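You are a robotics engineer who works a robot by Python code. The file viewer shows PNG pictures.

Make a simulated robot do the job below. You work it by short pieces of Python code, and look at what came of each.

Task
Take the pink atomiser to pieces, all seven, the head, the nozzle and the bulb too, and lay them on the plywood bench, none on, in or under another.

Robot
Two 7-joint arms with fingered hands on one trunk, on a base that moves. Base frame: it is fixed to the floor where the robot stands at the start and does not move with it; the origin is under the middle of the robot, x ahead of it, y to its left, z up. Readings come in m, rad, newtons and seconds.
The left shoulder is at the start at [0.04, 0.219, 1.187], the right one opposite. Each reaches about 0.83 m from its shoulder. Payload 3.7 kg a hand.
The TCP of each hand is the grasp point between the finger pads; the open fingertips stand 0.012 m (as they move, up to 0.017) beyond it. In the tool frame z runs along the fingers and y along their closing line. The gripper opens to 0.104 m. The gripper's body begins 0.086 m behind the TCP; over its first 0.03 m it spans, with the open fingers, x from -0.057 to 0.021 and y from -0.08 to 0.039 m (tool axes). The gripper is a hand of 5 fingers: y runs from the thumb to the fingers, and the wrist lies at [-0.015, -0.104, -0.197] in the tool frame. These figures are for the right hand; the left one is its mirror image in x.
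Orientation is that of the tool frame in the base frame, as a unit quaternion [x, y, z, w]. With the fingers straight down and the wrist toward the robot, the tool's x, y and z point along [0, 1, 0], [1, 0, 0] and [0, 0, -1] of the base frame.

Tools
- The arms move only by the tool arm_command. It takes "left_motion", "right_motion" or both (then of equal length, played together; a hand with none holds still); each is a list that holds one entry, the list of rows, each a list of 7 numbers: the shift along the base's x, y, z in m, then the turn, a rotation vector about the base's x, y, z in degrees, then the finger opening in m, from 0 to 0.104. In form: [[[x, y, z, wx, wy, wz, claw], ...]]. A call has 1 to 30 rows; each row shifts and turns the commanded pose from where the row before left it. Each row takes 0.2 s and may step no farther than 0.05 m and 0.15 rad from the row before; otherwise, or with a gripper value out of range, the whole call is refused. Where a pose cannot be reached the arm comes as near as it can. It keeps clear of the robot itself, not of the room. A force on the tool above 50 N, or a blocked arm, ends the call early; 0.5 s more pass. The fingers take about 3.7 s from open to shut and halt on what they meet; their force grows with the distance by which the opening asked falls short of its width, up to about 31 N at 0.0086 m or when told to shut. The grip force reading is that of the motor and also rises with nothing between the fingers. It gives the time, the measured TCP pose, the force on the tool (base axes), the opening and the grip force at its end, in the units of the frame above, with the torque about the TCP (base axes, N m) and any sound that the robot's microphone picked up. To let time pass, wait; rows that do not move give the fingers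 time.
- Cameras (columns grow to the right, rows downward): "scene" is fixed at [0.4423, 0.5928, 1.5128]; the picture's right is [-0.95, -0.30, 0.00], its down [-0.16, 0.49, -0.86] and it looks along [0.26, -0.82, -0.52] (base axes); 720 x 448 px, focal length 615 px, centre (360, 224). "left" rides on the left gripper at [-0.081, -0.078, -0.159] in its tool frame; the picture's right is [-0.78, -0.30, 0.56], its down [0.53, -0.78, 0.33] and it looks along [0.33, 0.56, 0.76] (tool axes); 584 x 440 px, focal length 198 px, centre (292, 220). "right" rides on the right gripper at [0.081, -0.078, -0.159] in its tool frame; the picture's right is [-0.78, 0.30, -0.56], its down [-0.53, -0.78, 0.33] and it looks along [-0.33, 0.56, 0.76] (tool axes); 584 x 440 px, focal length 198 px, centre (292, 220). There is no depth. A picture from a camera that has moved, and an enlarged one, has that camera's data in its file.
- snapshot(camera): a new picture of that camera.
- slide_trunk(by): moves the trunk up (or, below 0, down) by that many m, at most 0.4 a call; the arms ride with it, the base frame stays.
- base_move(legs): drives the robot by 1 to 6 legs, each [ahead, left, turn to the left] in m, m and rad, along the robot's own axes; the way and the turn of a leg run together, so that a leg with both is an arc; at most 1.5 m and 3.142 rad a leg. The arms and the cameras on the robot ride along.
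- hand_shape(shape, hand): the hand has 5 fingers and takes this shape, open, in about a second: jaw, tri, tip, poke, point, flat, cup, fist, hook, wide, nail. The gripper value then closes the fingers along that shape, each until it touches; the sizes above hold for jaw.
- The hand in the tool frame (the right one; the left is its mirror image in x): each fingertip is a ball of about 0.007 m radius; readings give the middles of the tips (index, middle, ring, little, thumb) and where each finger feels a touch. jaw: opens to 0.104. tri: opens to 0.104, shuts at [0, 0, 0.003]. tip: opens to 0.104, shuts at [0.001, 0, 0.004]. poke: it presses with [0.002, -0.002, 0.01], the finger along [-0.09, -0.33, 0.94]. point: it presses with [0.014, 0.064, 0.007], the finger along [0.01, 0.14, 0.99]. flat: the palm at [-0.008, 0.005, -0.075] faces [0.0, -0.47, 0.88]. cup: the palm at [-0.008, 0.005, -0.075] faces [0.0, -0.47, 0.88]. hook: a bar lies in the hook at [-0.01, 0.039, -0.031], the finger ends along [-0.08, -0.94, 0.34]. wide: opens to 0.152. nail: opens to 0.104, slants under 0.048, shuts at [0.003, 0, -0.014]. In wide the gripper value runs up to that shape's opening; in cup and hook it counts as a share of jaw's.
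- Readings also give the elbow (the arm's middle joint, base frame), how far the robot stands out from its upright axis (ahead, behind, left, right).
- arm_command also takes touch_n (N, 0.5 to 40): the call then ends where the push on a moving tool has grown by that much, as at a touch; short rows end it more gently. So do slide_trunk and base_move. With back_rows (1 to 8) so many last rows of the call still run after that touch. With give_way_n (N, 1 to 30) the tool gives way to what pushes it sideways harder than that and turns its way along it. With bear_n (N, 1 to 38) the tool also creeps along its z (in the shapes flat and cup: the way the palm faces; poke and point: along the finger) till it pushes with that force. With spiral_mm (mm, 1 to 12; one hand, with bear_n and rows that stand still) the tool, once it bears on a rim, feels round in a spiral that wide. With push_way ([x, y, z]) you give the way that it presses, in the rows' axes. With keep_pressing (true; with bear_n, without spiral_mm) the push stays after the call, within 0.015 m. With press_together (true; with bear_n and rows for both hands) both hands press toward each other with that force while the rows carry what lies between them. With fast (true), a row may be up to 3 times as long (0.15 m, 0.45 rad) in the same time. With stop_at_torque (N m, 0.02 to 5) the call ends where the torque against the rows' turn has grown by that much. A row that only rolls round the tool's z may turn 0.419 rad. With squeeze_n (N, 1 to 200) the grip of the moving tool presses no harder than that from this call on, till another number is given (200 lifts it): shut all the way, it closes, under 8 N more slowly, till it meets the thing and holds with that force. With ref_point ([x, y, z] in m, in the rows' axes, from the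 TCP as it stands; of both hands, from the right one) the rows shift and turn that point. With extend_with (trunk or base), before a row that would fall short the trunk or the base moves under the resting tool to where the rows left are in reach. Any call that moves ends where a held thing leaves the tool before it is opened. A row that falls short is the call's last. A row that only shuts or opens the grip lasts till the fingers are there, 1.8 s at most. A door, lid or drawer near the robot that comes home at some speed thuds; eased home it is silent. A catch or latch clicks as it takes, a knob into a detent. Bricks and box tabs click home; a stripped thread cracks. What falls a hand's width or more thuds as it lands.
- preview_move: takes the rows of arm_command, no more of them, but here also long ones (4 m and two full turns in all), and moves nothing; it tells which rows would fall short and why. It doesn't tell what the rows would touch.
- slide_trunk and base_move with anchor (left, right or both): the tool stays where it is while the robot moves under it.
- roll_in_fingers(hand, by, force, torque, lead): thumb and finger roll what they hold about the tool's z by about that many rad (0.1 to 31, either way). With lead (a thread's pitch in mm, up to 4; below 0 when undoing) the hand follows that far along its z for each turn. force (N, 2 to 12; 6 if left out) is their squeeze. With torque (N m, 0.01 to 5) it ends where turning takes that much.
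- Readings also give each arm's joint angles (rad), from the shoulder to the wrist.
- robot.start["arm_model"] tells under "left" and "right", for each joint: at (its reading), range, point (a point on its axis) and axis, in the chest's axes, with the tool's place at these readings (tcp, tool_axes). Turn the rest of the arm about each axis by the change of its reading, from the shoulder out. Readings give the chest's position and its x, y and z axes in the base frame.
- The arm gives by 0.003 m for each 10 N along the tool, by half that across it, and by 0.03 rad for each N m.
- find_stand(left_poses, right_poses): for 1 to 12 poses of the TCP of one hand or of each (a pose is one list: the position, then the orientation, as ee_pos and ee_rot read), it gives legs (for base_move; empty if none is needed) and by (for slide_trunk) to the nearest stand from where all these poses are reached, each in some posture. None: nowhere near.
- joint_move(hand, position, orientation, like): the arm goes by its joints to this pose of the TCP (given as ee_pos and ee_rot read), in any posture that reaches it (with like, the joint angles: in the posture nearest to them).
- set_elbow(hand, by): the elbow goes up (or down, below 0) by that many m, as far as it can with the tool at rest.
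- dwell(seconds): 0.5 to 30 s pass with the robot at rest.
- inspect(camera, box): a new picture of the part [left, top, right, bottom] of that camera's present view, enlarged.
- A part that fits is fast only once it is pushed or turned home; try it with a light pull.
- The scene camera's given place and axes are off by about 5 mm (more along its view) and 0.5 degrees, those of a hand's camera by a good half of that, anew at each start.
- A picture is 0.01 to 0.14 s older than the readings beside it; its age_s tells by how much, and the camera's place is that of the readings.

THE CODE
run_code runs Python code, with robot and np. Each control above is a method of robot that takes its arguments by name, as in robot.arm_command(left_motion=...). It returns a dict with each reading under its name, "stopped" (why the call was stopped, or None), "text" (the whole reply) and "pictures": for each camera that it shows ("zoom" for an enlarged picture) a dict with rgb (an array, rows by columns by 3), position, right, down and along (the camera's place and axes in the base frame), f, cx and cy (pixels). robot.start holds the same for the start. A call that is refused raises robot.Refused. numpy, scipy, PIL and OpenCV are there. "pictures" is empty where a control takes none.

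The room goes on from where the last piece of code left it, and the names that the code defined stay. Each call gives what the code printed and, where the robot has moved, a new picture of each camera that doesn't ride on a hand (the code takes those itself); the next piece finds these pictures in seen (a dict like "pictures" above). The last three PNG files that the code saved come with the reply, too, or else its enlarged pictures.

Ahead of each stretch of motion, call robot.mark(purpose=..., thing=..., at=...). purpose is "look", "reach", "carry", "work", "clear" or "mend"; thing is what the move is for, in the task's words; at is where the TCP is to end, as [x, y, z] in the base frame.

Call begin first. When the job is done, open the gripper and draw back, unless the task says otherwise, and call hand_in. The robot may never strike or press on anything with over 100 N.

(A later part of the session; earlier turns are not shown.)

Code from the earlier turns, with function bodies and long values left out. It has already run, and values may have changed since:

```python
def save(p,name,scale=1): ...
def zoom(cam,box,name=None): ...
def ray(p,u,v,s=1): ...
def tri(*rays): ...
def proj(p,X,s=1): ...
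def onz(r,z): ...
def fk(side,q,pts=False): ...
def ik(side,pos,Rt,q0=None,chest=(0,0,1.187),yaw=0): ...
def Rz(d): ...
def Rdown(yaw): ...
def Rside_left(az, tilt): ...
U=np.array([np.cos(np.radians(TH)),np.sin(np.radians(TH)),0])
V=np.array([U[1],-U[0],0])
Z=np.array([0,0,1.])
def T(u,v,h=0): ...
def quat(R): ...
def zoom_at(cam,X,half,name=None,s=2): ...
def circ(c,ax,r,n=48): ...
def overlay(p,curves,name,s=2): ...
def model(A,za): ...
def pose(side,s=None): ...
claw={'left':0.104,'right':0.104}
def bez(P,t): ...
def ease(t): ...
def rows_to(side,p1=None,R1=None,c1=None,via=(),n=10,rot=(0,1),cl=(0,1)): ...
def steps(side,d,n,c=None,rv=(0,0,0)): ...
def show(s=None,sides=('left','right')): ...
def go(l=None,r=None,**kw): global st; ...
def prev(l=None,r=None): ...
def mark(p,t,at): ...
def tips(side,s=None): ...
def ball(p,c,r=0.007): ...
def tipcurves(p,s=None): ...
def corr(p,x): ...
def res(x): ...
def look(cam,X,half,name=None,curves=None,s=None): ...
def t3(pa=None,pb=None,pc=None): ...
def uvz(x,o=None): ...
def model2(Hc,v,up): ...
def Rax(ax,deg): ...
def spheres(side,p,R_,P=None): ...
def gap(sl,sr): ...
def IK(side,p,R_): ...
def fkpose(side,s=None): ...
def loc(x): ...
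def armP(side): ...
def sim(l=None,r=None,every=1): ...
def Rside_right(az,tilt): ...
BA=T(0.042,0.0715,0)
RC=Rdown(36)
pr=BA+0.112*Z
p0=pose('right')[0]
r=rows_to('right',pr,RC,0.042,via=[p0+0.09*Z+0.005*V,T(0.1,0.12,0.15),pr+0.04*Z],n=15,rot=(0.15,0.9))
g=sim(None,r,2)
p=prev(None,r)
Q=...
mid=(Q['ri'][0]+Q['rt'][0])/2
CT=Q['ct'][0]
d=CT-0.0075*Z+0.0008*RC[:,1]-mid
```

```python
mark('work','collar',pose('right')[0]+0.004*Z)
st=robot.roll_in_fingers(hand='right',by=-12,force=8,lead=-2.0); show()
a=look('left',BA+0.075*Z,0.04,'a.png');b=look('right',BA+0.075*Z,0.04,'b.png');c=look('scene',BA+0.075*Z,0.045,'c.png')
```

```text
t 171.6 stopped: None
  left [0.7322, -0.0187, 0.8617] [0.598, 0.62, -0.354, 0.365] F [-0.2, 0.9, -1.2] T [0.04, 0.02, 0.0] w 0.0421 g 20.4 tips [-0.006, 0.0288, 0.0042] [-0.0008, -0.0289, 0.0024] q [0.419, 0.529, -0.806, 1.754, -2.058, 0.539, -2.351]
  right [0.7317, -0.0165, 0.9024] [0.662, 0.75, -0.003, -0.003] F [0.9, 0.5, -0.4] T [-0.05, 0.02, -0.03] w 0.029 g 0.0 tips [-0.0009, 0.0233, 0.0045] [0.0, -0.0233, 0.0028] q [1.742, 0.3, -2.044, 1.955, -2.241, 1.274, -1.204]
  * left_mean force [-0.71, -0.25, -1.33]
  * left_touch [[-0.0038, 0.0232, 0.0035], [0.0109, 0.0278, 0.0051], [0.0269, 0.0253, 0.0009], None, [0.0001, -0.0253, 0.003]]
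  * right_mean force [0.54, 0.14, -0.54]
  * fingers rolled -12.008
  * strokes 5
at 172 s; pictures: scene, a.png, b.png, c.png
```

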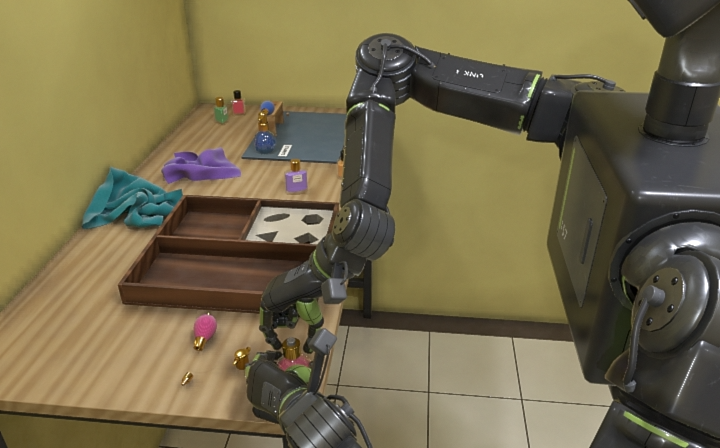

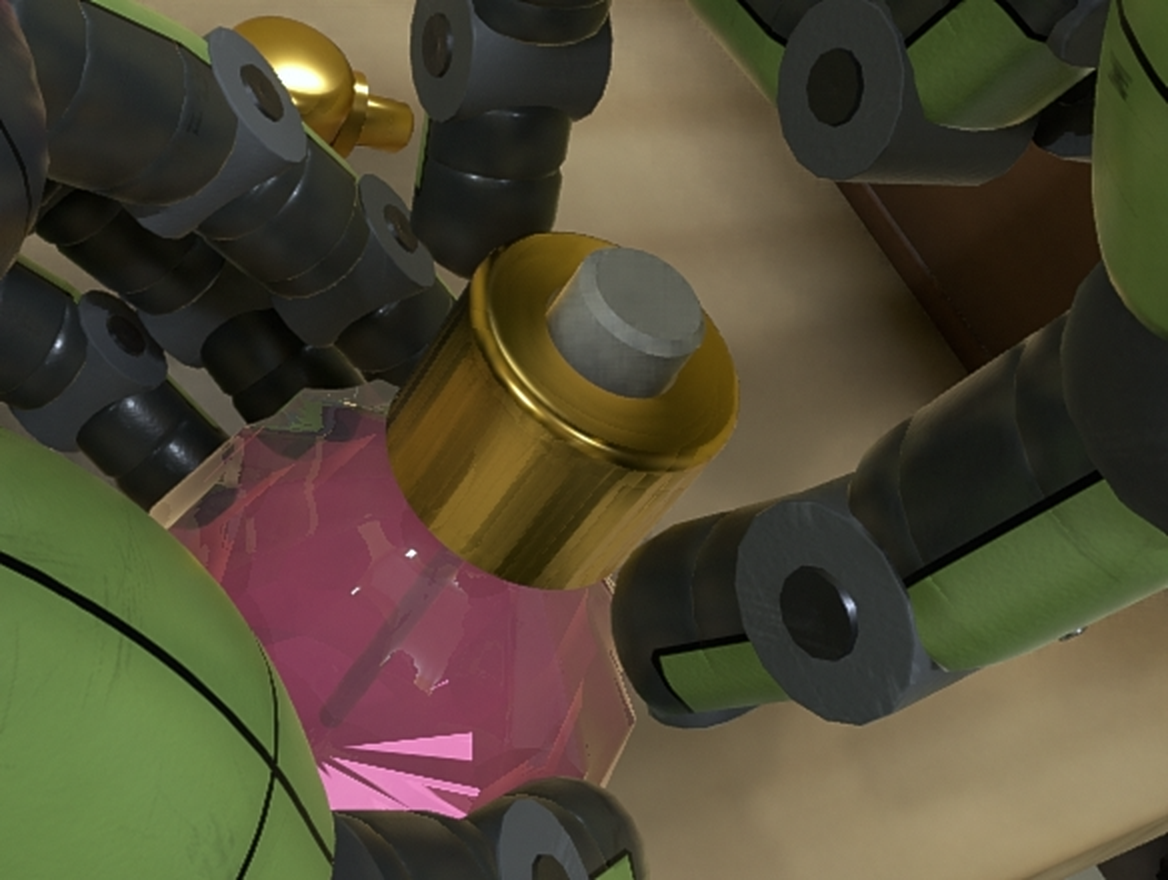

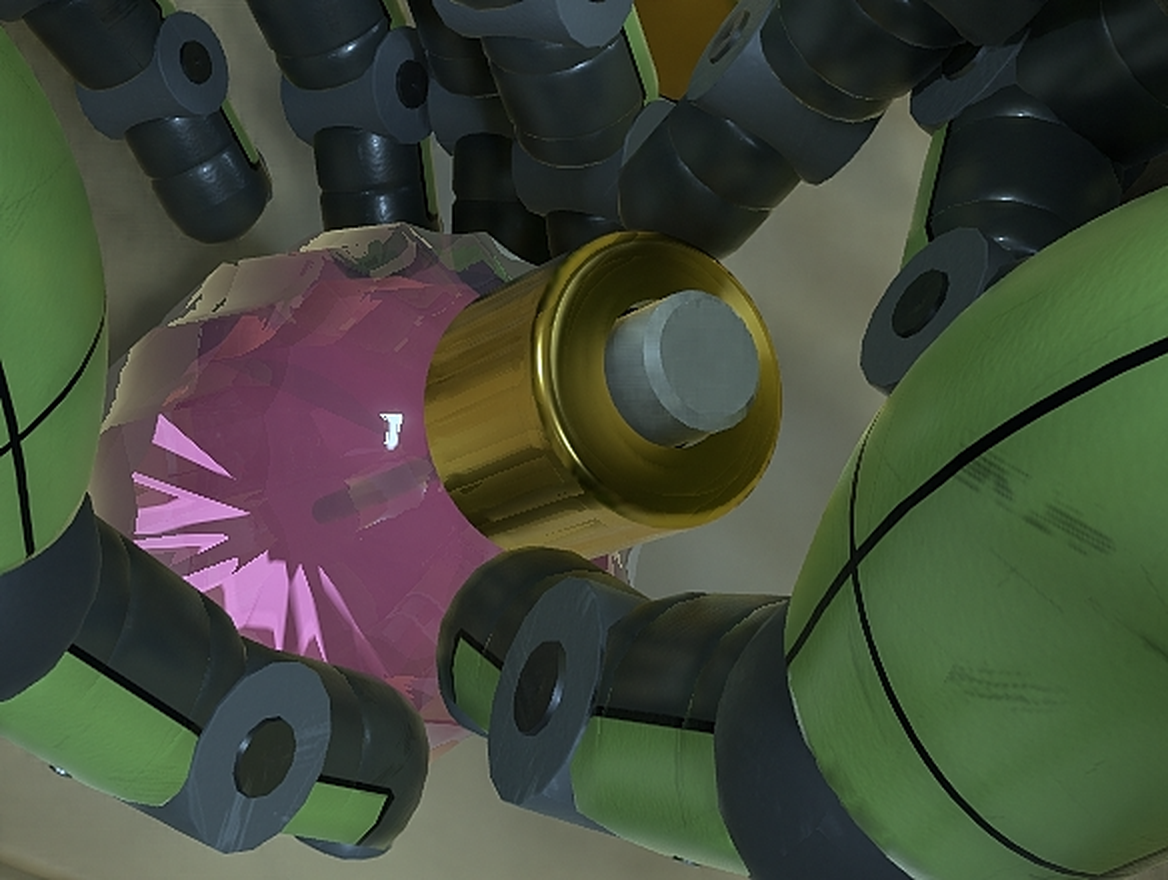

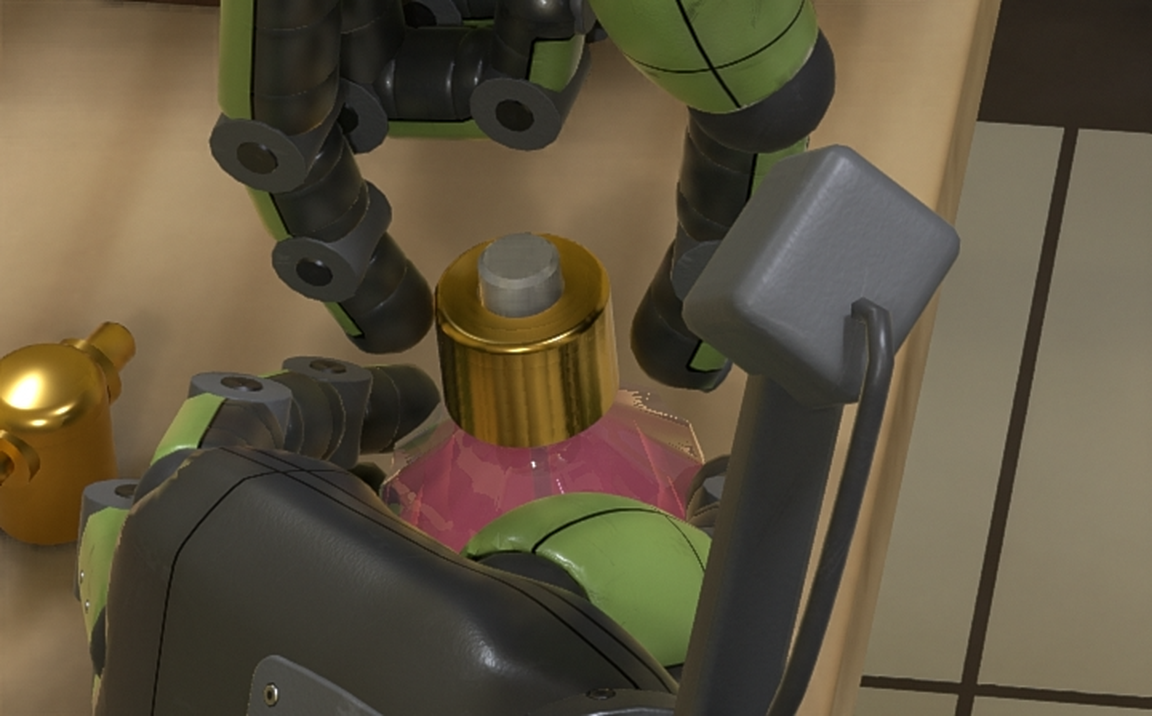

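```python
print(gap(spheres('left',*pose('left'),armP('left')),spheres('right',*pose('right'),armP('right'))))
mark('work','collar',pose('right')[0]+0.002*Z)
st=robot.roll_in_fingers(hand='right',by=-7,force=8,lead=-2.0); show()
a=look('left',BA+0.08*Z,0.04,'a.png');b=look('right',BA+0.08*Z,0.04,'b.png');c=look('scene',BA+0.075*Z,0.045,'c.png')
```

```text
(0.001, (0, 0))
t 186.7 stopped: it has come off its thread and is still held
  left [0.7322, -0.019, 0.8619] [0.598, 0.62, -0.354, 0.365] F [-0.5, -0.7, -1.0] T [0.02, -0.02, 0.01] w 0.043 g 19.6 tips [-0.0058, 0.0268, 0.0032] [-0.0002, -0.0302, 0.0024] q [0.419, 0.529, -0.806, 1.754, -2.058, 0.541, -2.349]
  right [0.7327, -0.017, 0.9078] [0.364, 0.931, -0.002, -0.004] F [1.0, 0.4, 0.2] T [-0.01, 0.0, 0.0] w 0.019 g 7.8 tips [0.0012, 0.016, 0.0043] [-0.0005, -0.0199, 0.0025] q [1.822, 0.466, -2.145, 1.953, -2.22, 0.7, -1.902]
  * left_touch [[-0.0041, 0.0229, 0.0031], [0.0111, 0.0282, 0.0047], [0.0269, 0.0261, 0.0007], None, [0.0009, -0.0245, 0.002]]
  * right_touch [[0.0015, 0.0119, 0.0031], None, None, None, [0.0005, -0.0145, 0.0034]]
  * fingers rolled -3.84
  * strokes 2
at 187 s; pictures: scene, a.png, b.png, c.png
```

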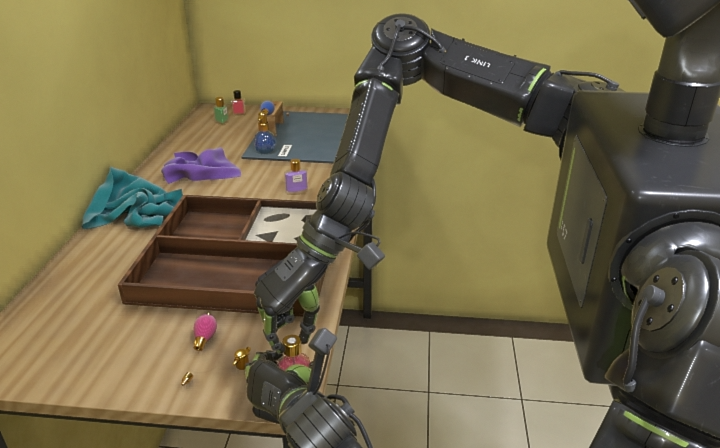

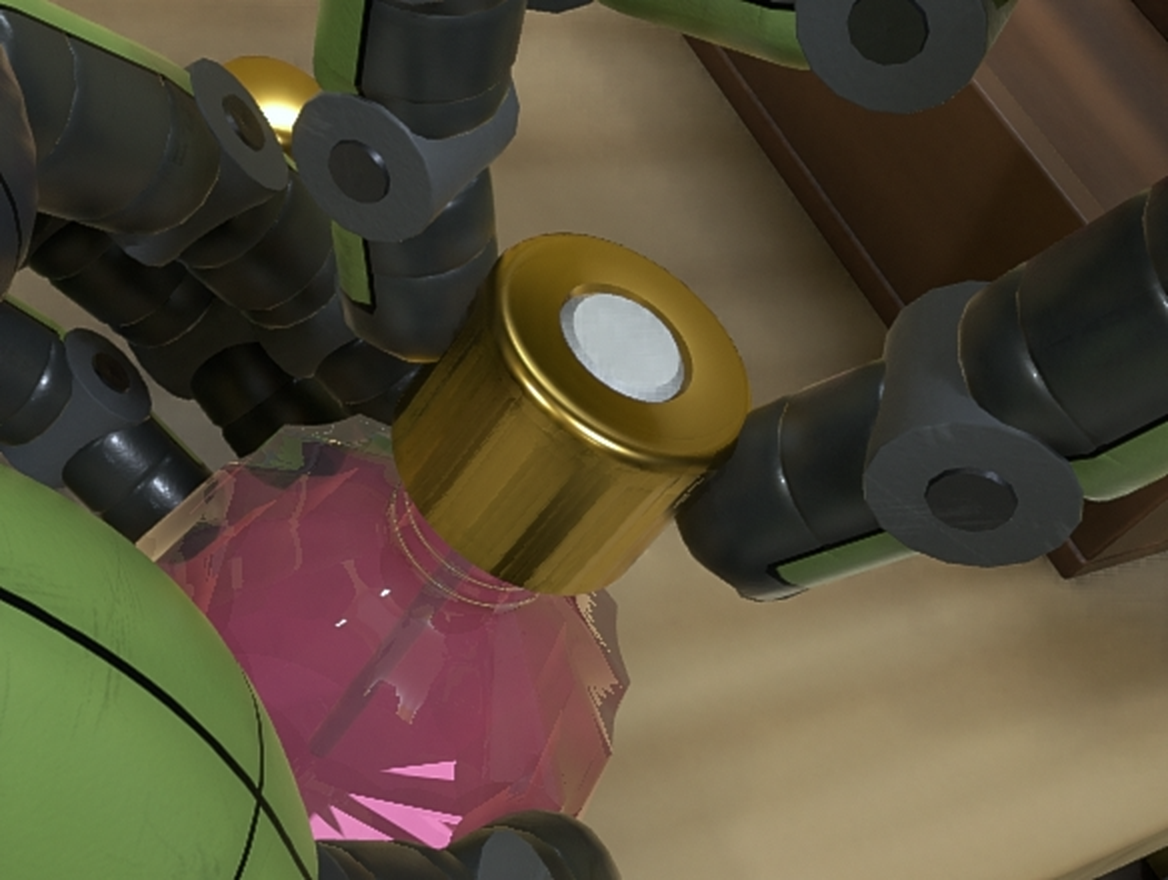

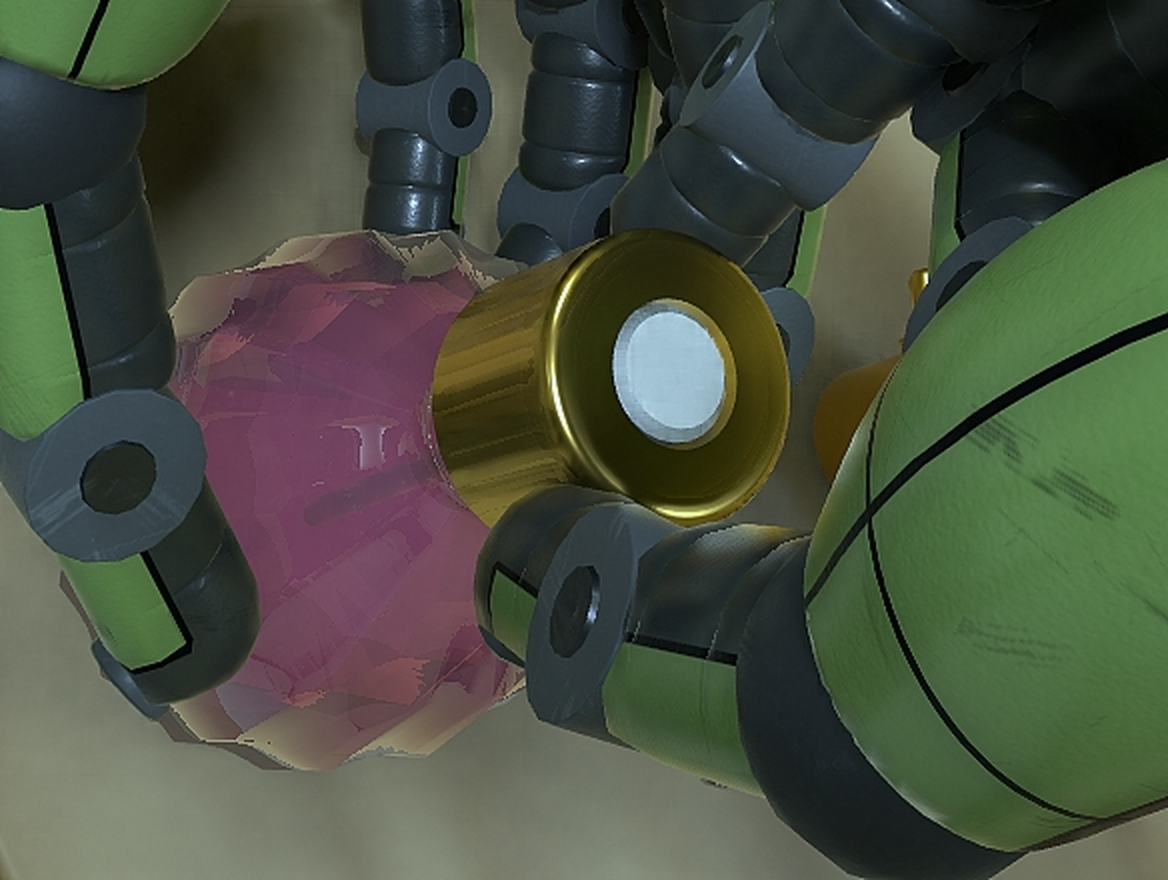

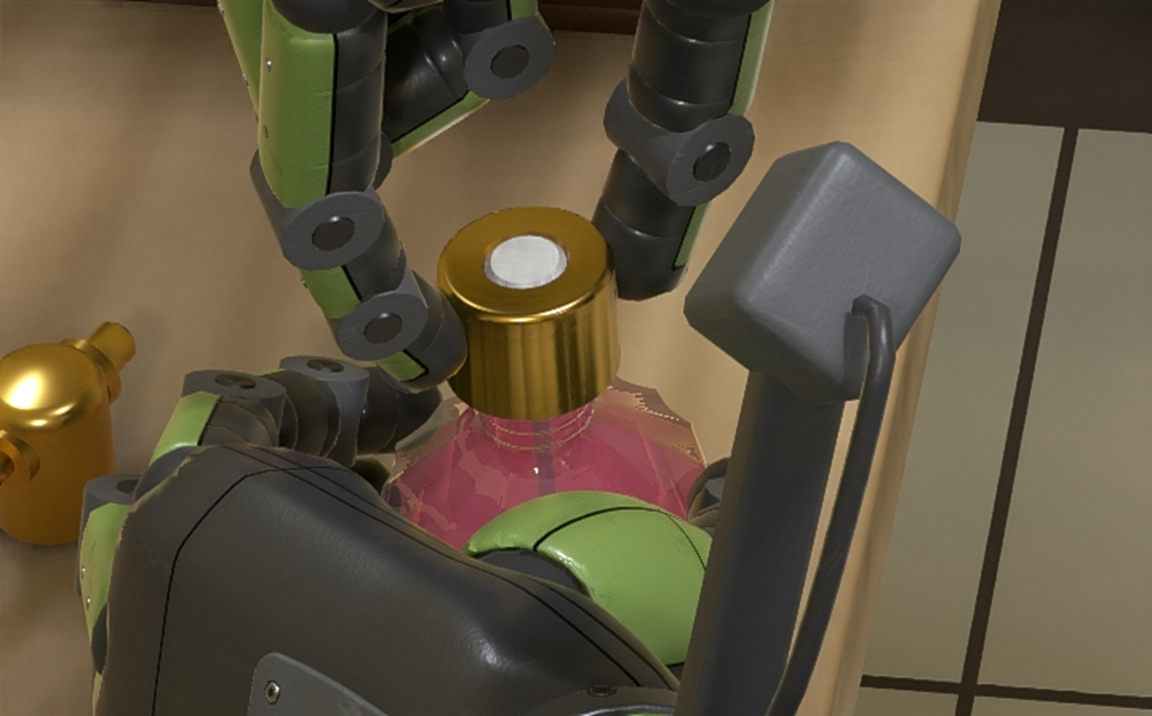

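```python
claw['right']=0.0
def after(side,rows,*a_,**k):
    p0=st[side+'_ee_pos']; c0=claw[side]
    st[side+'_ee_pos']=list(np.array(p0)+np.array(rows)[:,:3].sum(0)); claw[side]=rows[-1][6]
    out=rows+rows_to(side,*a_,**k); st[side+'_ee_pos']=p0; claw[side]=c0
    return out
pC=T(0.06,0.16,0.016); p0=pose('right')[0]
r=after('right',steps('right',0.008*Z,2)+steps('right',0.018*Z,3),pC+0.014*Z,Rdown(30),0.0,via=[p0+0.055*Z,pC+0.125*Z],n=13,rot=(0.1,0.9))
g=sim(None,r,3); p=prev(None,r)
if g>0.02 and 'every row' in p['text']:
    mark('carry','collar',pC); go(r=r,squeeze_n=7)
    a=look('left',BA+0.07*Z,0.04,'a.png');b=look('right',BA+0.06*Z,0.045,'b.png');c=look('scene',T(0.05,0.1,0.05),0.06,'c.png')
```

```text
gaps [(0.053, (5, 5)), (0.066, (5, 5)), (0.079, (5, 5)), (0.098, (0, 0)), (0.104, (0, 0)), (0.097, (0, 0))]
every row is in reach
right fingertips at the last pose, as now bent (base frame): [[0.78, -0.092, 0.846], [0.767, -0.11, 0.908], [0.774, -0.125, 0.915], [0.779, -0.136, 0.92], [0.749, -0.111, 0.847]]
t 190.7 stopped: None
  left [0.7311, -0.021, 0.8619] [0.598, 0.62, -0.354, 0.365] F [-0.3, 0.0, -0.7] T [0.01, 0.01, -0.01] w 0.043 g 19.5 tips [-0.0058, 0.0268, 0.0032] [-0.0002, -0.0302, 0.0024] q [0.419, 0.529, -0.806, 1.754, -2.059, 0.541, -2.349]
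  right [0.7668, -0.1021, 0.8504] [0.5, 0.866, 0.0, 0.0] F [-0.2, 0.8, 0.4] T [0.01, -0.03, 0.01] w 0.0177 g 6.8 tips [-0.0005, 0.0158, 0.0036] [-0.0005, -0.0199, 0.0025] q [1.676, 0.649, -2.185, 1.962, -2.491, 0.808, -1.66]
  * left_touch [[-0.0043, 0.0236, 0.0031], [0.0114, 0.028, 0.0056], [0.0272, 0.0258, 0.0012], None, [0.0014, -0.0244, 0.0021]]
  * right_touch [[-0.0005, 0.0132, 0.004], None, None, None, [-0.0006, -0.0139, 0.0037]]
  * right joints allow a turn about the tool's z of [5.585, -0.524]
at 191 s; pictures: scene, a.png, b.png, c.png
```

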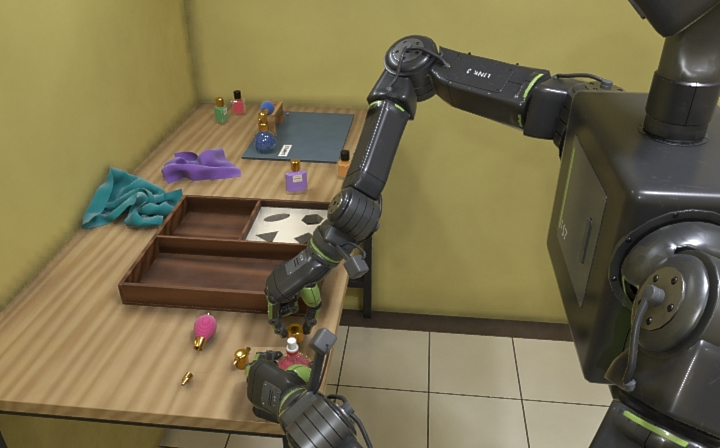

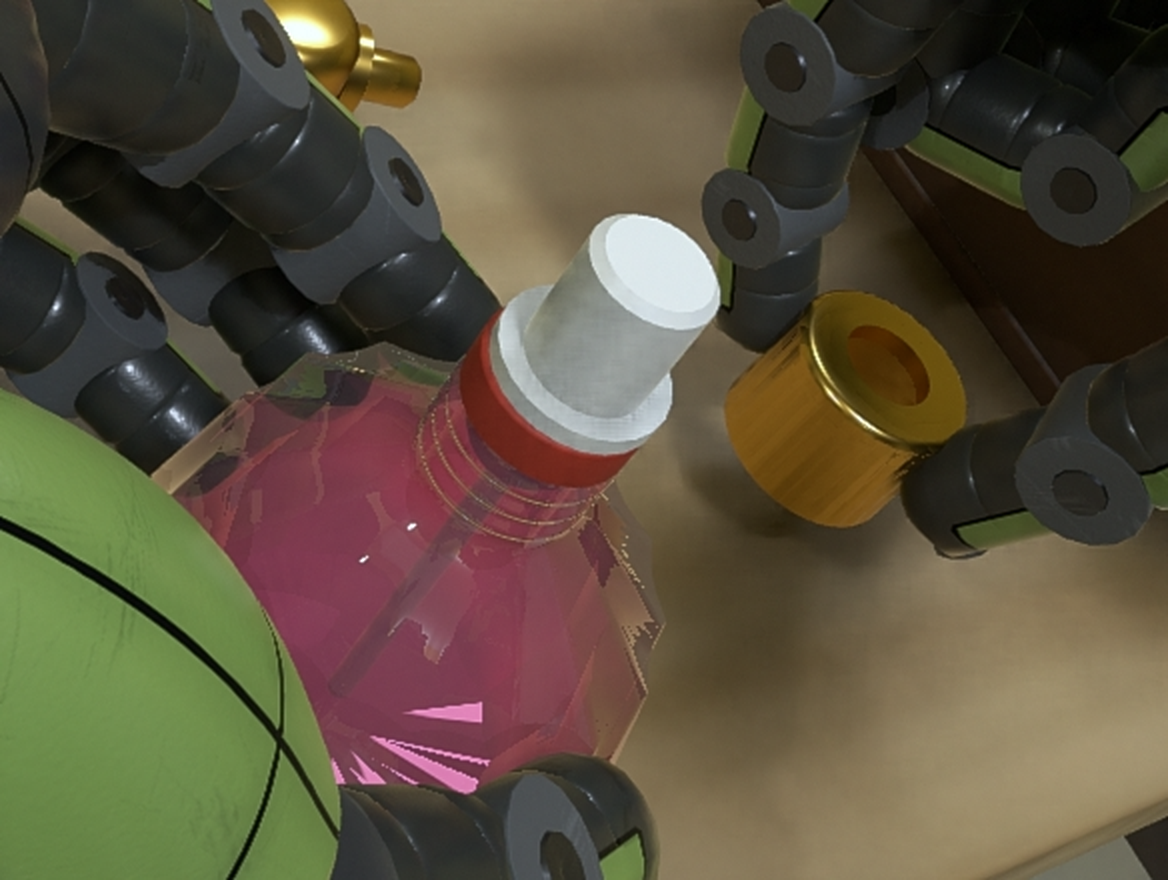

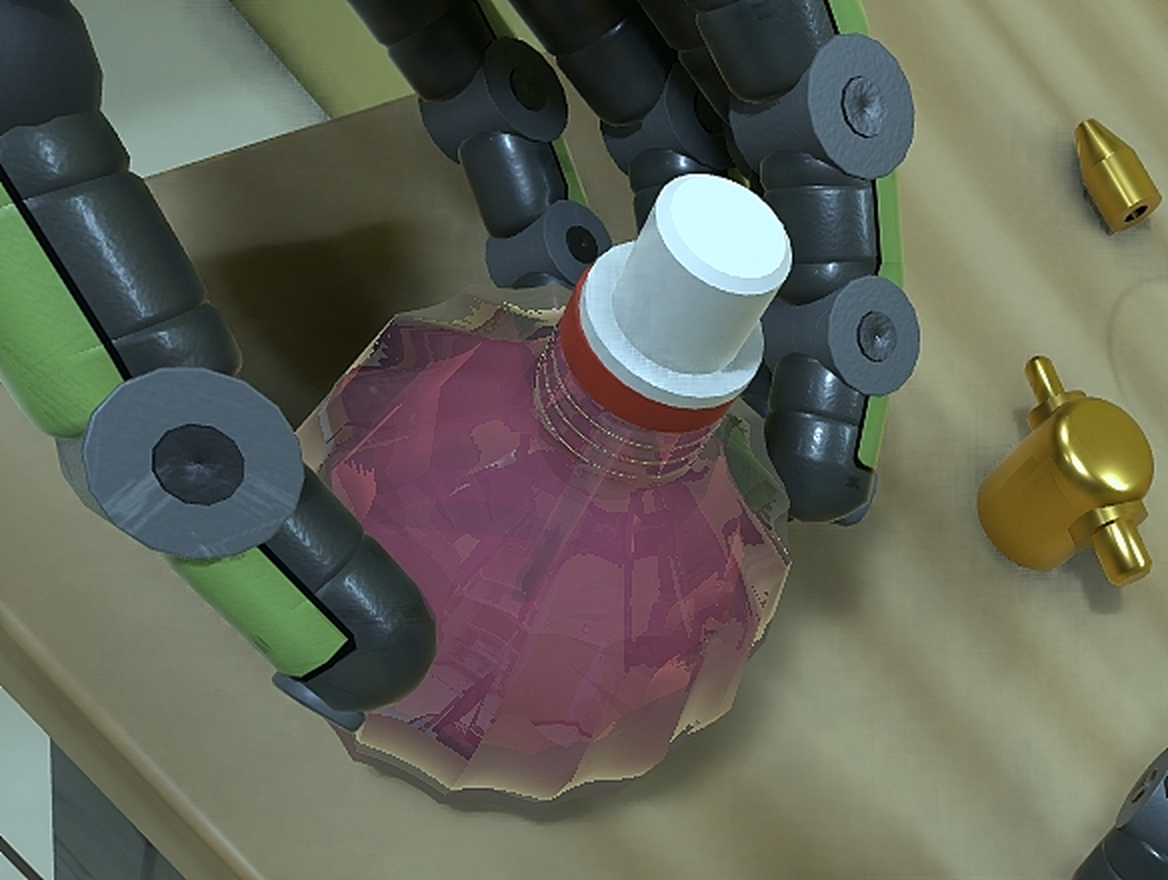

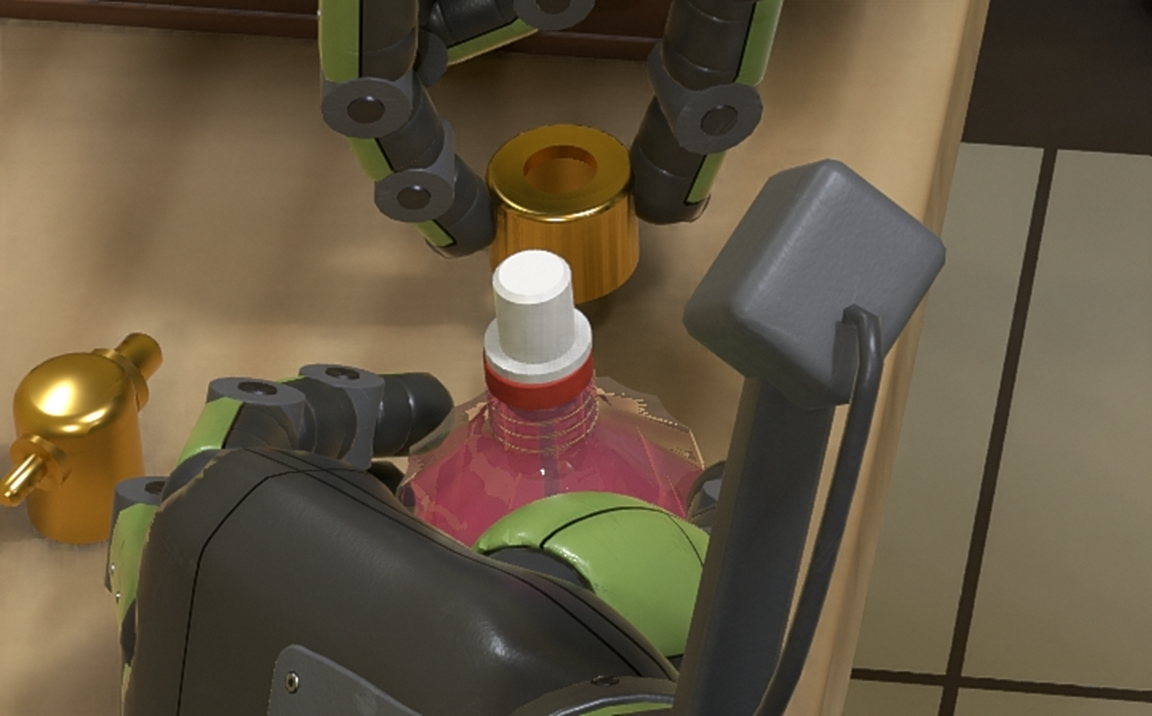

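```python
Q=dict(st=t3((657,269),(724,230),(532,275)),fl=t3((584,364),(675,320),(538,343)),rb=t3((550,408),(645,358),(540,375)),tube=t3((338,687),(518,592)))
for k,(x,e) in Q.items(): print(k,uvz(x,BA).round(1),e)
mark('carry','collar',pC)
go(r=steps('right',-0.008*Z,2)+steps('right',-0.012*Z,8),touch_n=2.0)
if st['right_ee_pos'][2]<0.84 and st['right_ft_force'][2]>0.7:
    mark('clear','collar',pose('right')[0])
    go(r=steps('right',[0,0,0],1,0.028)+steps('right',0.002*Z,2,0.038))
c=look('scene',T(0.05,0.1,0.05),0.06,'c.png')
for az,tau in ((100,20),(105,20),(100,25),(110,25)):
    Rb=Rside_right(az,tau); q,e,P=IK('right',BA+0.082*Z,Rb); print(az,tau,q.round(2),round(e,3),P[3],gap(spheres('left',*pose('left'),armP('left')),spheres('right',BA+0.082*Z,Rb,P)))
```

```text
st [ 1.4  0.5 88.4] [1.6, 0.3, 1.4]
fl [ 1.3  0.6 74.3] [1.5, 0.3, 1.3]
rb [ 1.1  0.3 67.6] [1.4, 0.4, 1.2]
tube [ 1.8  0.9 11.6] [0.3, 0.3]
t 192.8 stopped: stopped in row 8 (right hand): the force on the tool changed by as much as was asked; the commanded pose now lies on the row's line, as far along as the tool got
  left [0.731, -0.0209, 0.8619] [0.598, 0.62, -0.354, 0.365] F [-0.1, -0.4, -1.0] T [0.02, -0.04, 0.01] w 0.043 g 19.9 tips [-0.0046, 0.0267, 0.0036] [-0.0006, -0.0296, 0.0033] q [0.421, 0.529, -0.806, 1.754, -2.058, 0.541, -2.349]
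  right [0.7662, -0.1021, 0.8378] [0.5, 0.866, 0.0, 0.001] F [0.4, 0.2, 1.4] T [0.0, 0.0, 0.01] w 0.0177 g 7.2 tips [-0.0005, 0.0158, 0.0036] [-0.0005, -0.0199, 0.0025] q [1.635, 0.642, -2.182, 1.941, -2.529, 0.805, -1.644]
  * left_touch [[-0.0037, 0.0233, 0.0029], [0.0107, 0.028, 0.0053], [0.0266, 0.0255, 0.0013], None, [0.0005, -0.0252, 0.0029]]
  * right_touch [[-0.0005, 0.0124, 0.0038], None, None, None, [0.0002, -0.0142, 0.0029]]
  * right joints allow a turn about the tool's z of [5.585, -0.524]
  * stopped in row 8 (right hand) the force on the tool changed by as much as was asked; the commanded pose now lies on the row's line, as far along as the tool got
t 194.5 stopped: None
  left [0.731, -0.021, 0.8617] [0.598, 0.62, -0.354, 0.365] F [-0.9, -0.3, -1.3] T [-0.01, -0.04, -0.03] w 0.043 g 19.3 tips [-0.0067, 0.0273, 0.0036] [-0.0023, -0.0301, 0.0026] q [0.419, 0.529, -0.806, 1.754, -2.058, 0.539, -2.351]
  right [0.7675, -0.1031, 0.8384] [0.5, 0.866, 0.0, 0.001] F [0.0, 0.6, 0.2] T [-0.02, -0.03, -0.01] w 0.035 g 0.1 tips [-0.0009, 0.0273, 0.0056] [0.0002, -0.0266, 0.0032] q [1.639, 0.646, -2.182, 1.944, -2.525, 0.805, -1.646]
  * left_touch [[-0.004, 0.0225, 0.0035], [0.0109, 0.0281, 0.0049], [0.0256, 0.0255, 0.0015], None, [0.0004, -0.0249, 0.0033]]
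  * right joints allow a turn about the tool's z of [5.585, -0.524]
100 20 [ 0.59  0.83 -1.13  1.9  -2.74  0.18 -1.29] 0.0 [ 0.5319 -0.4825  1.0022] (0.084, (5, 5))
105 20 [ 0.77  0.86 -1.33  1.84 -2.49  0.06 -1.45] 0.0 [ 0.5566 -0.4841  1.0313] (0.082, (5, 5))
100 25 [ 0.7   0.85 -1.23  1.94 -2.81  0.27 -1.2 ] 0.0 [ 0.5465 -0.4843  1.0193] (0.084, (5, 5))
110 25 [ 1.06  0.87 -1.63  1.82 -2.38  0.01 -1.49] 0.0 [ 0.5889 -0.4793  1.0773] (0.08, (5, 5))
at 194 s; pictures: scene, c.png
```

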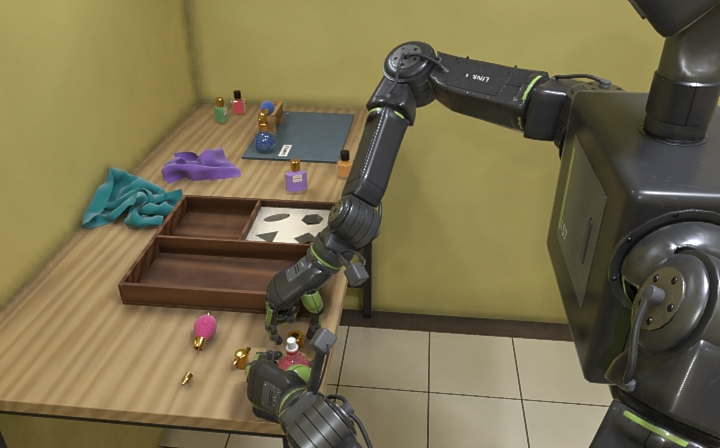

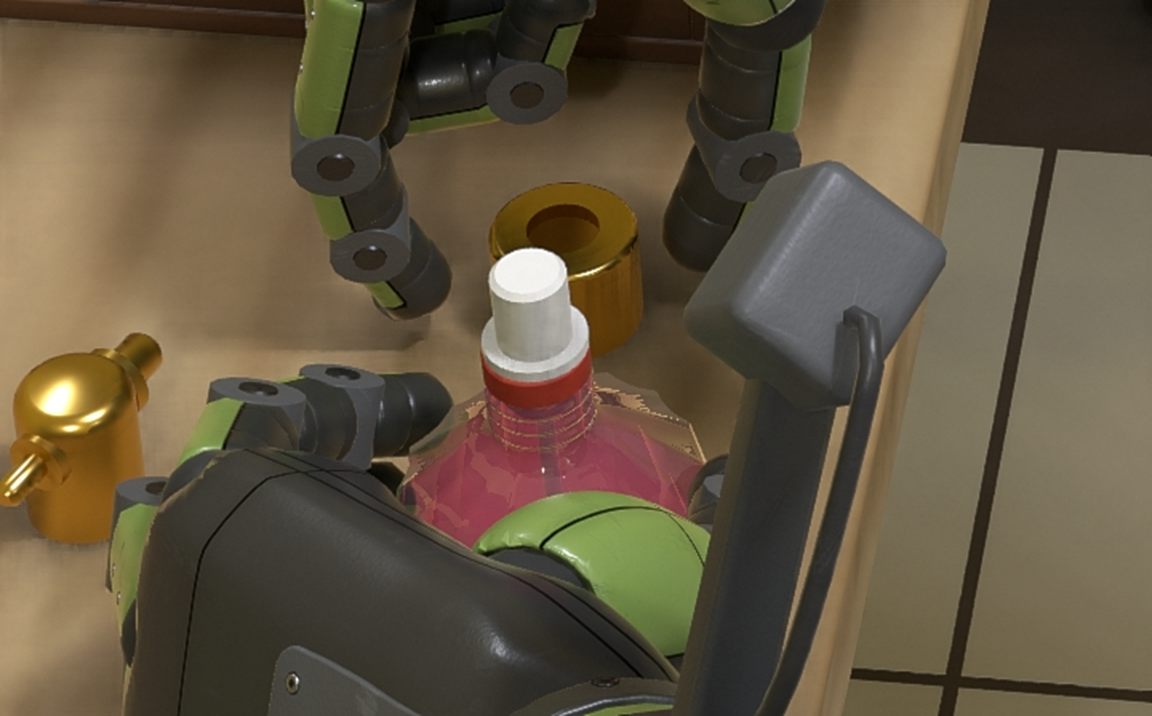

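```python
SA=BA+0.0015*U+0.0005*V
RS=Rside_right(98,20); pr=SA+0.083*Z-0.03*RS[:,2]; p0=pose('right')[0]
r=rows_to('right',pr,RS,0.024,via=[p0+0.085*Z,pr-0.055*RS[:,2]+0.01*Z],n=16,rot=(0.17,0.95),cl=(0.3,0.9))
g=sim(None,r,3); p=prev(None,r)
if g>0.02 and 'every row' in p['text']:
    mark('reach','stem with dip tube',pr); go(r=r)
    a=look('left',SA+0.08*Z+0.01*V,0.045,'a.png');b=look('right',SA+0.08*Z,0.045,'b.png');c=look('scene',SA+0.085*Z,0.045,'c.png')
```

```text
gaps [(0.095, (0, 0)), (0.107, (0, 0)), (0.141, (5, 5)), (0.149, (5, 5)), (0.133, (5, 5)), (0.115, (5, 5))]
every row is in reach
right fingertips at the last pose, as now bent (base frame): [[0.763, -0.036, 0.912], [0.74, -0.093, 0.921], [0.738, -0.106, 0.909], [0.738, -0.116, 0.9], [0.709, -0.045, 0.912]]
t 198.2 stopped: None
  left [0.7311, -0.0214, 0.8619] [0.598, 0.62, -0.354, 0.365] F [-0.6, -0.4, -0.6] T [-0.03, -0.02, 0.02] w 0.043 g 20.0 tips [-0.0067, 0.0273, 0.0036] [-0.0011, -0.0297, 0.0026] q [0.421, 0.529, -0.808, 1.751, -2.054, 0.538, -2.354]
  right [0.7364, -0.0455, 0.913] [0.538, 0.618, 0.377, -0.432] F [-0.1, -0.2, 0.2] T [-0.02, 0.0, 0.0] w 0.0257 g 0.0 tips [-0.0001, 0.0182, 0.0038] [0.0003, -0.0202, 0.0031] q [0.567, 0.911, -1.089, 1.958, -2.789, 0.182, -1.213]
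  * left_touch [[-0.0039, 0.0229, 0.0033], [0.0104, 0.0281, 0.0034], [0.026, 0.0258, 0.0014], None, [0.001, -0.0262, 0.0028]]
  * right joints allow a turn about the tool's z of [6.283, -2.269]
at 198 s; pictures: scene, a.png, b.png, c.png
```

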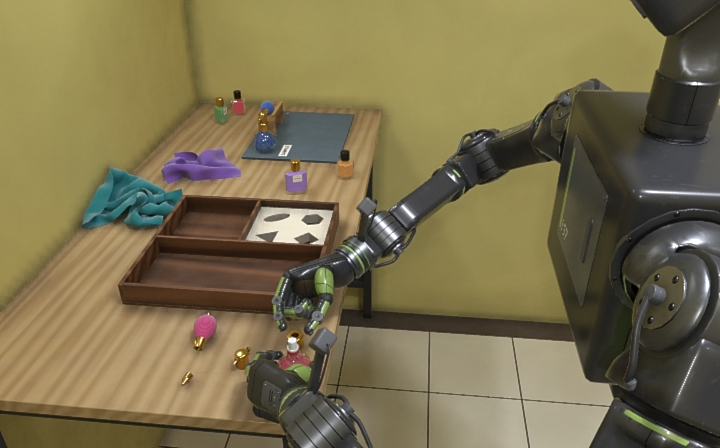

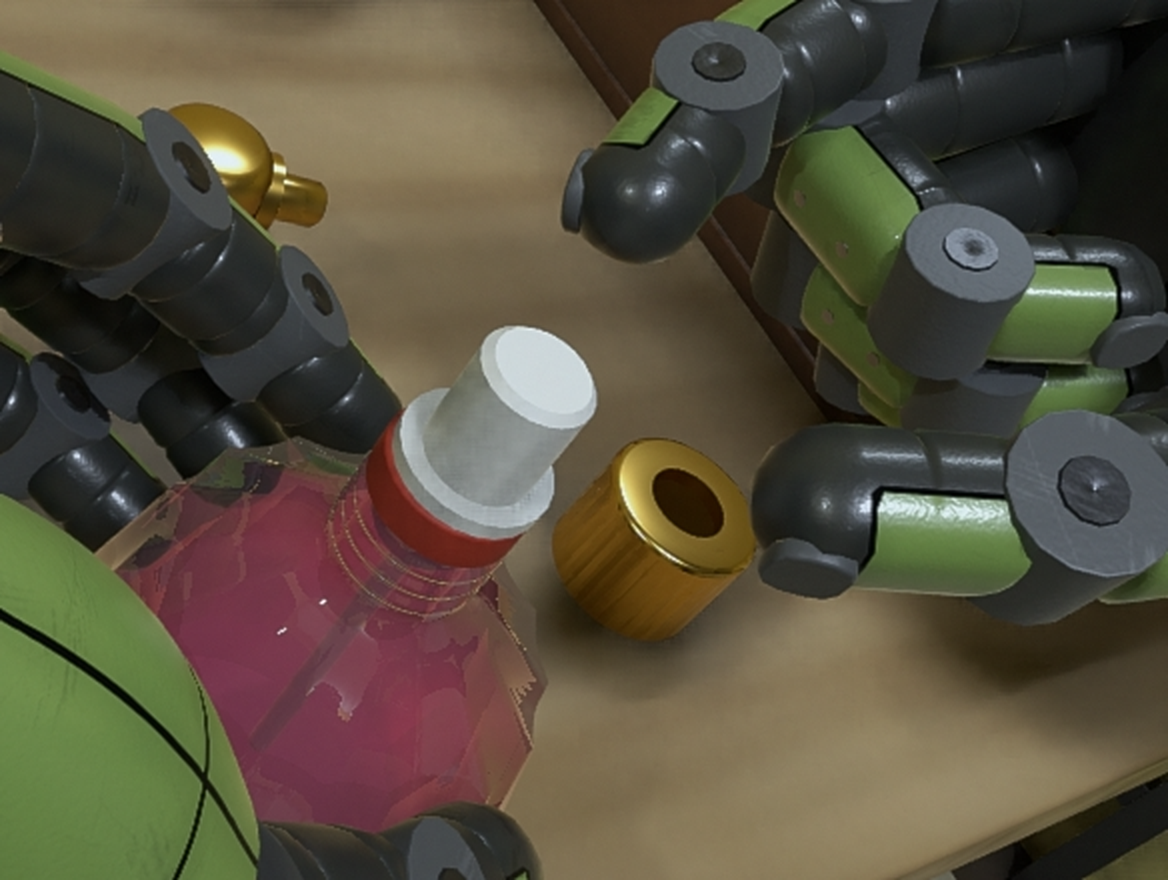

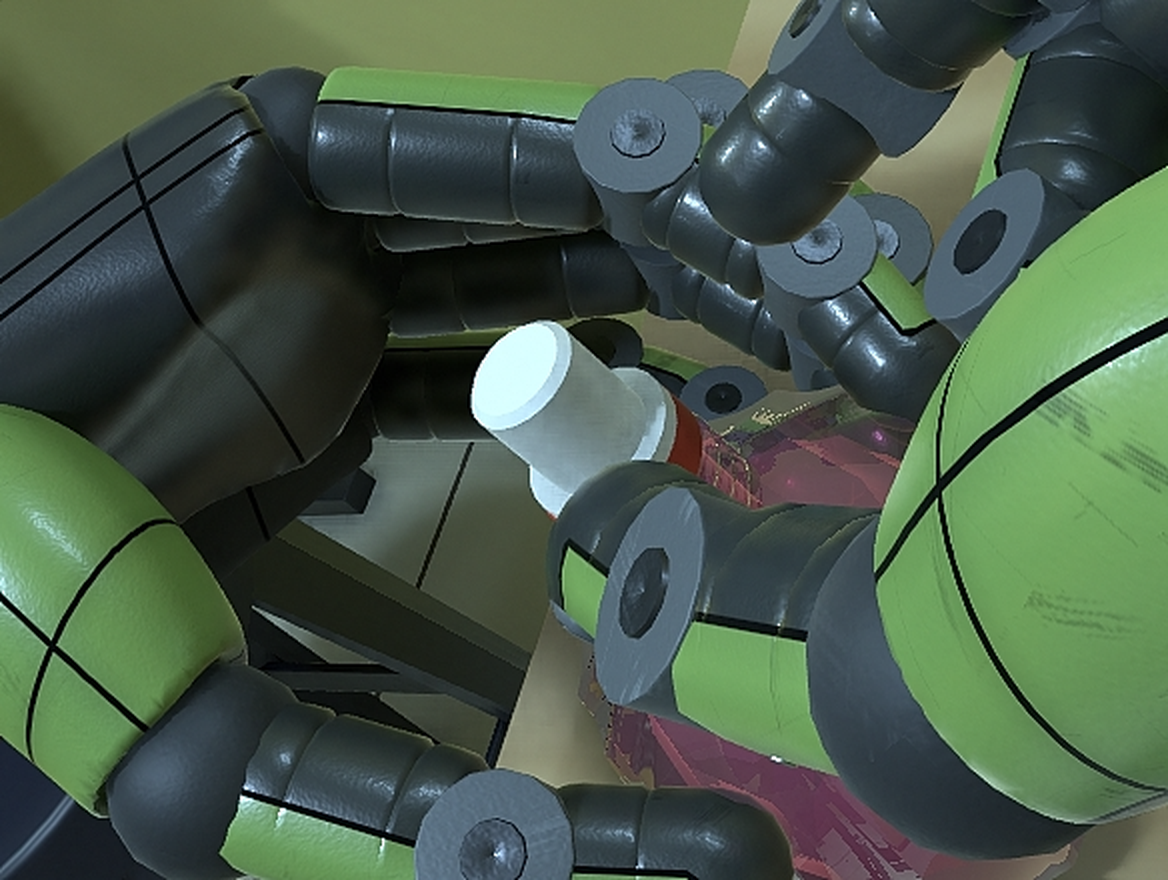

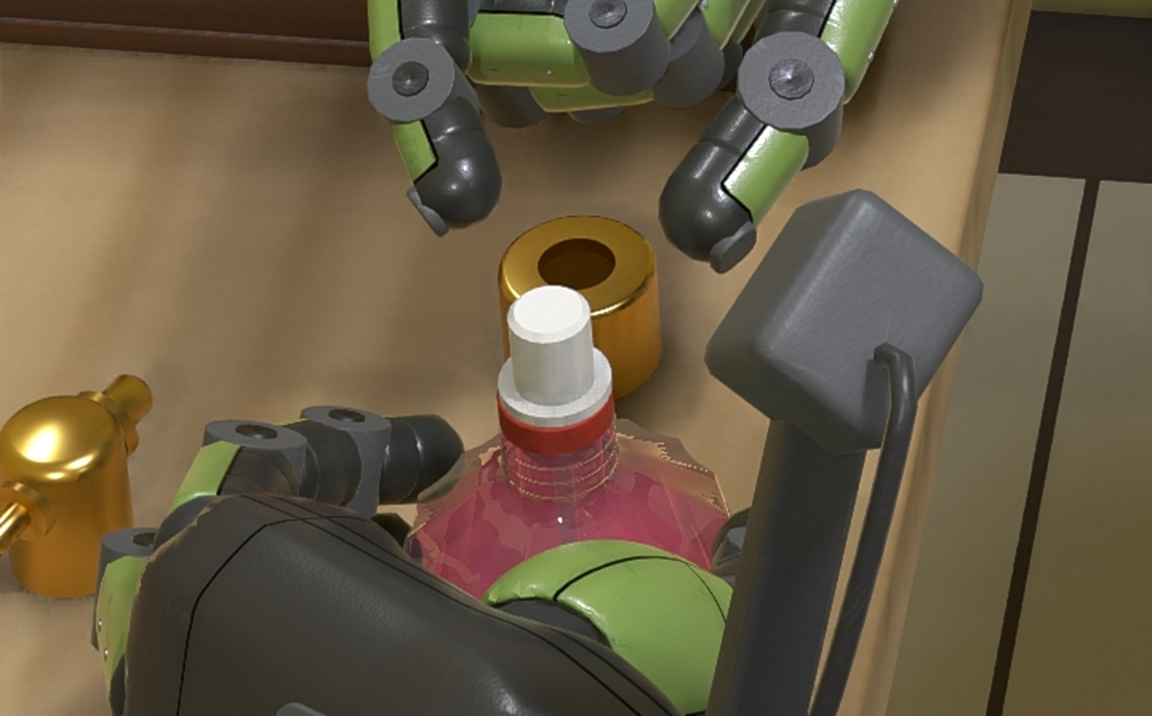

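```python
Q=dict(st=t3((541,372),(517,372),(549,313)),fl=t3((476,458),(596,443),(555,383)),ri=t3((644,197),(769,174),(455,181)),rt=t3((831,502),(629,542),(709,210)))
for k,(x,e) in Q.items(): print(k,uvz(x,BA).round(1),e)
mid=(Q['ri'][0]+Q['rt'][0])/2; print(uvz(mid,BA),uvz((tips('right')[0]+tips('right')[4])/2,BA))
d=Q['st'][0]-0.0057*Z+0.0012*RS[:,1]-mid; print(uvz(d,0*d))
if np.linalg.norm(d-0.027*RS[:,2])<0.007:
    mark('reach','stem with dip tube',pose('right')[0]+d)
    go(r=rows_to('right',pose('right')[0]+d,None,0.021,n=6))
    a=look('left',SA+0.08*Z,0.04,'a.png');b=look('right',SA+0.08*Z,0.04,'b.png');c=look('scene',SA+0.085*Z,0.045,'c.png')
```

```text
st [-1.1 -2.6 91.3] [1.4, 1.1, 1.0]
fl [-1.3 -2.6 77.6] [1.3, 1.2, 0.8]
ri [18.4 23.3 93. ] [1.1, 1.5, 1.1]
rt [-21.   20.9  93.2] [1.4, 0.8, 1.1]
[-1.2796 22.0565 93.0736] [-1.8266 24.3176 91.9109]
[  1.3853 -24.6229  -7.4886]
t 199.8 stopped: None
  left [0.731, -0.0213, 0.8618] [0.598, 0.62, -0.354, 0.365] F [0.2, -0.4, -1.2] T [-0.01, -0.01, 0.03] w 0.043 g 20.2 tips [-0.0067, 0.0273, 0.0036] [-0.0011, -0.0297, 0.0026] q [0.421, 0.529, -0.806, 1.754, -2.058, 0.543, -2.349]
  right [0.7334, -0.0216, 0.9059] [0.538, 0.618, 0.377, -0.432] F [-0.2, 0.6, -0.1] T [-0.01, 0.04, 0.02] w 0.0217 g 0.0 tips [0.0005, 0.0185, 0.0037] [0.0001, -0.0177, 0.0029] q [0.473, 0.799, -0.976, 1.941, -2.635, 0.258, -1.459]
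  * left_touch [[-0.0049, 0.0235, 0.003], [0.011, 0.0285, 0.0039], [0.0263, 0.0253, 0.0016], None, [0.0008, -0.0264, 0.003]]
  * right joints allow a turn about the tool's z of [6.283, -2.269]
at 200 s; pictures: scene, a.png, b.png, c.png
```

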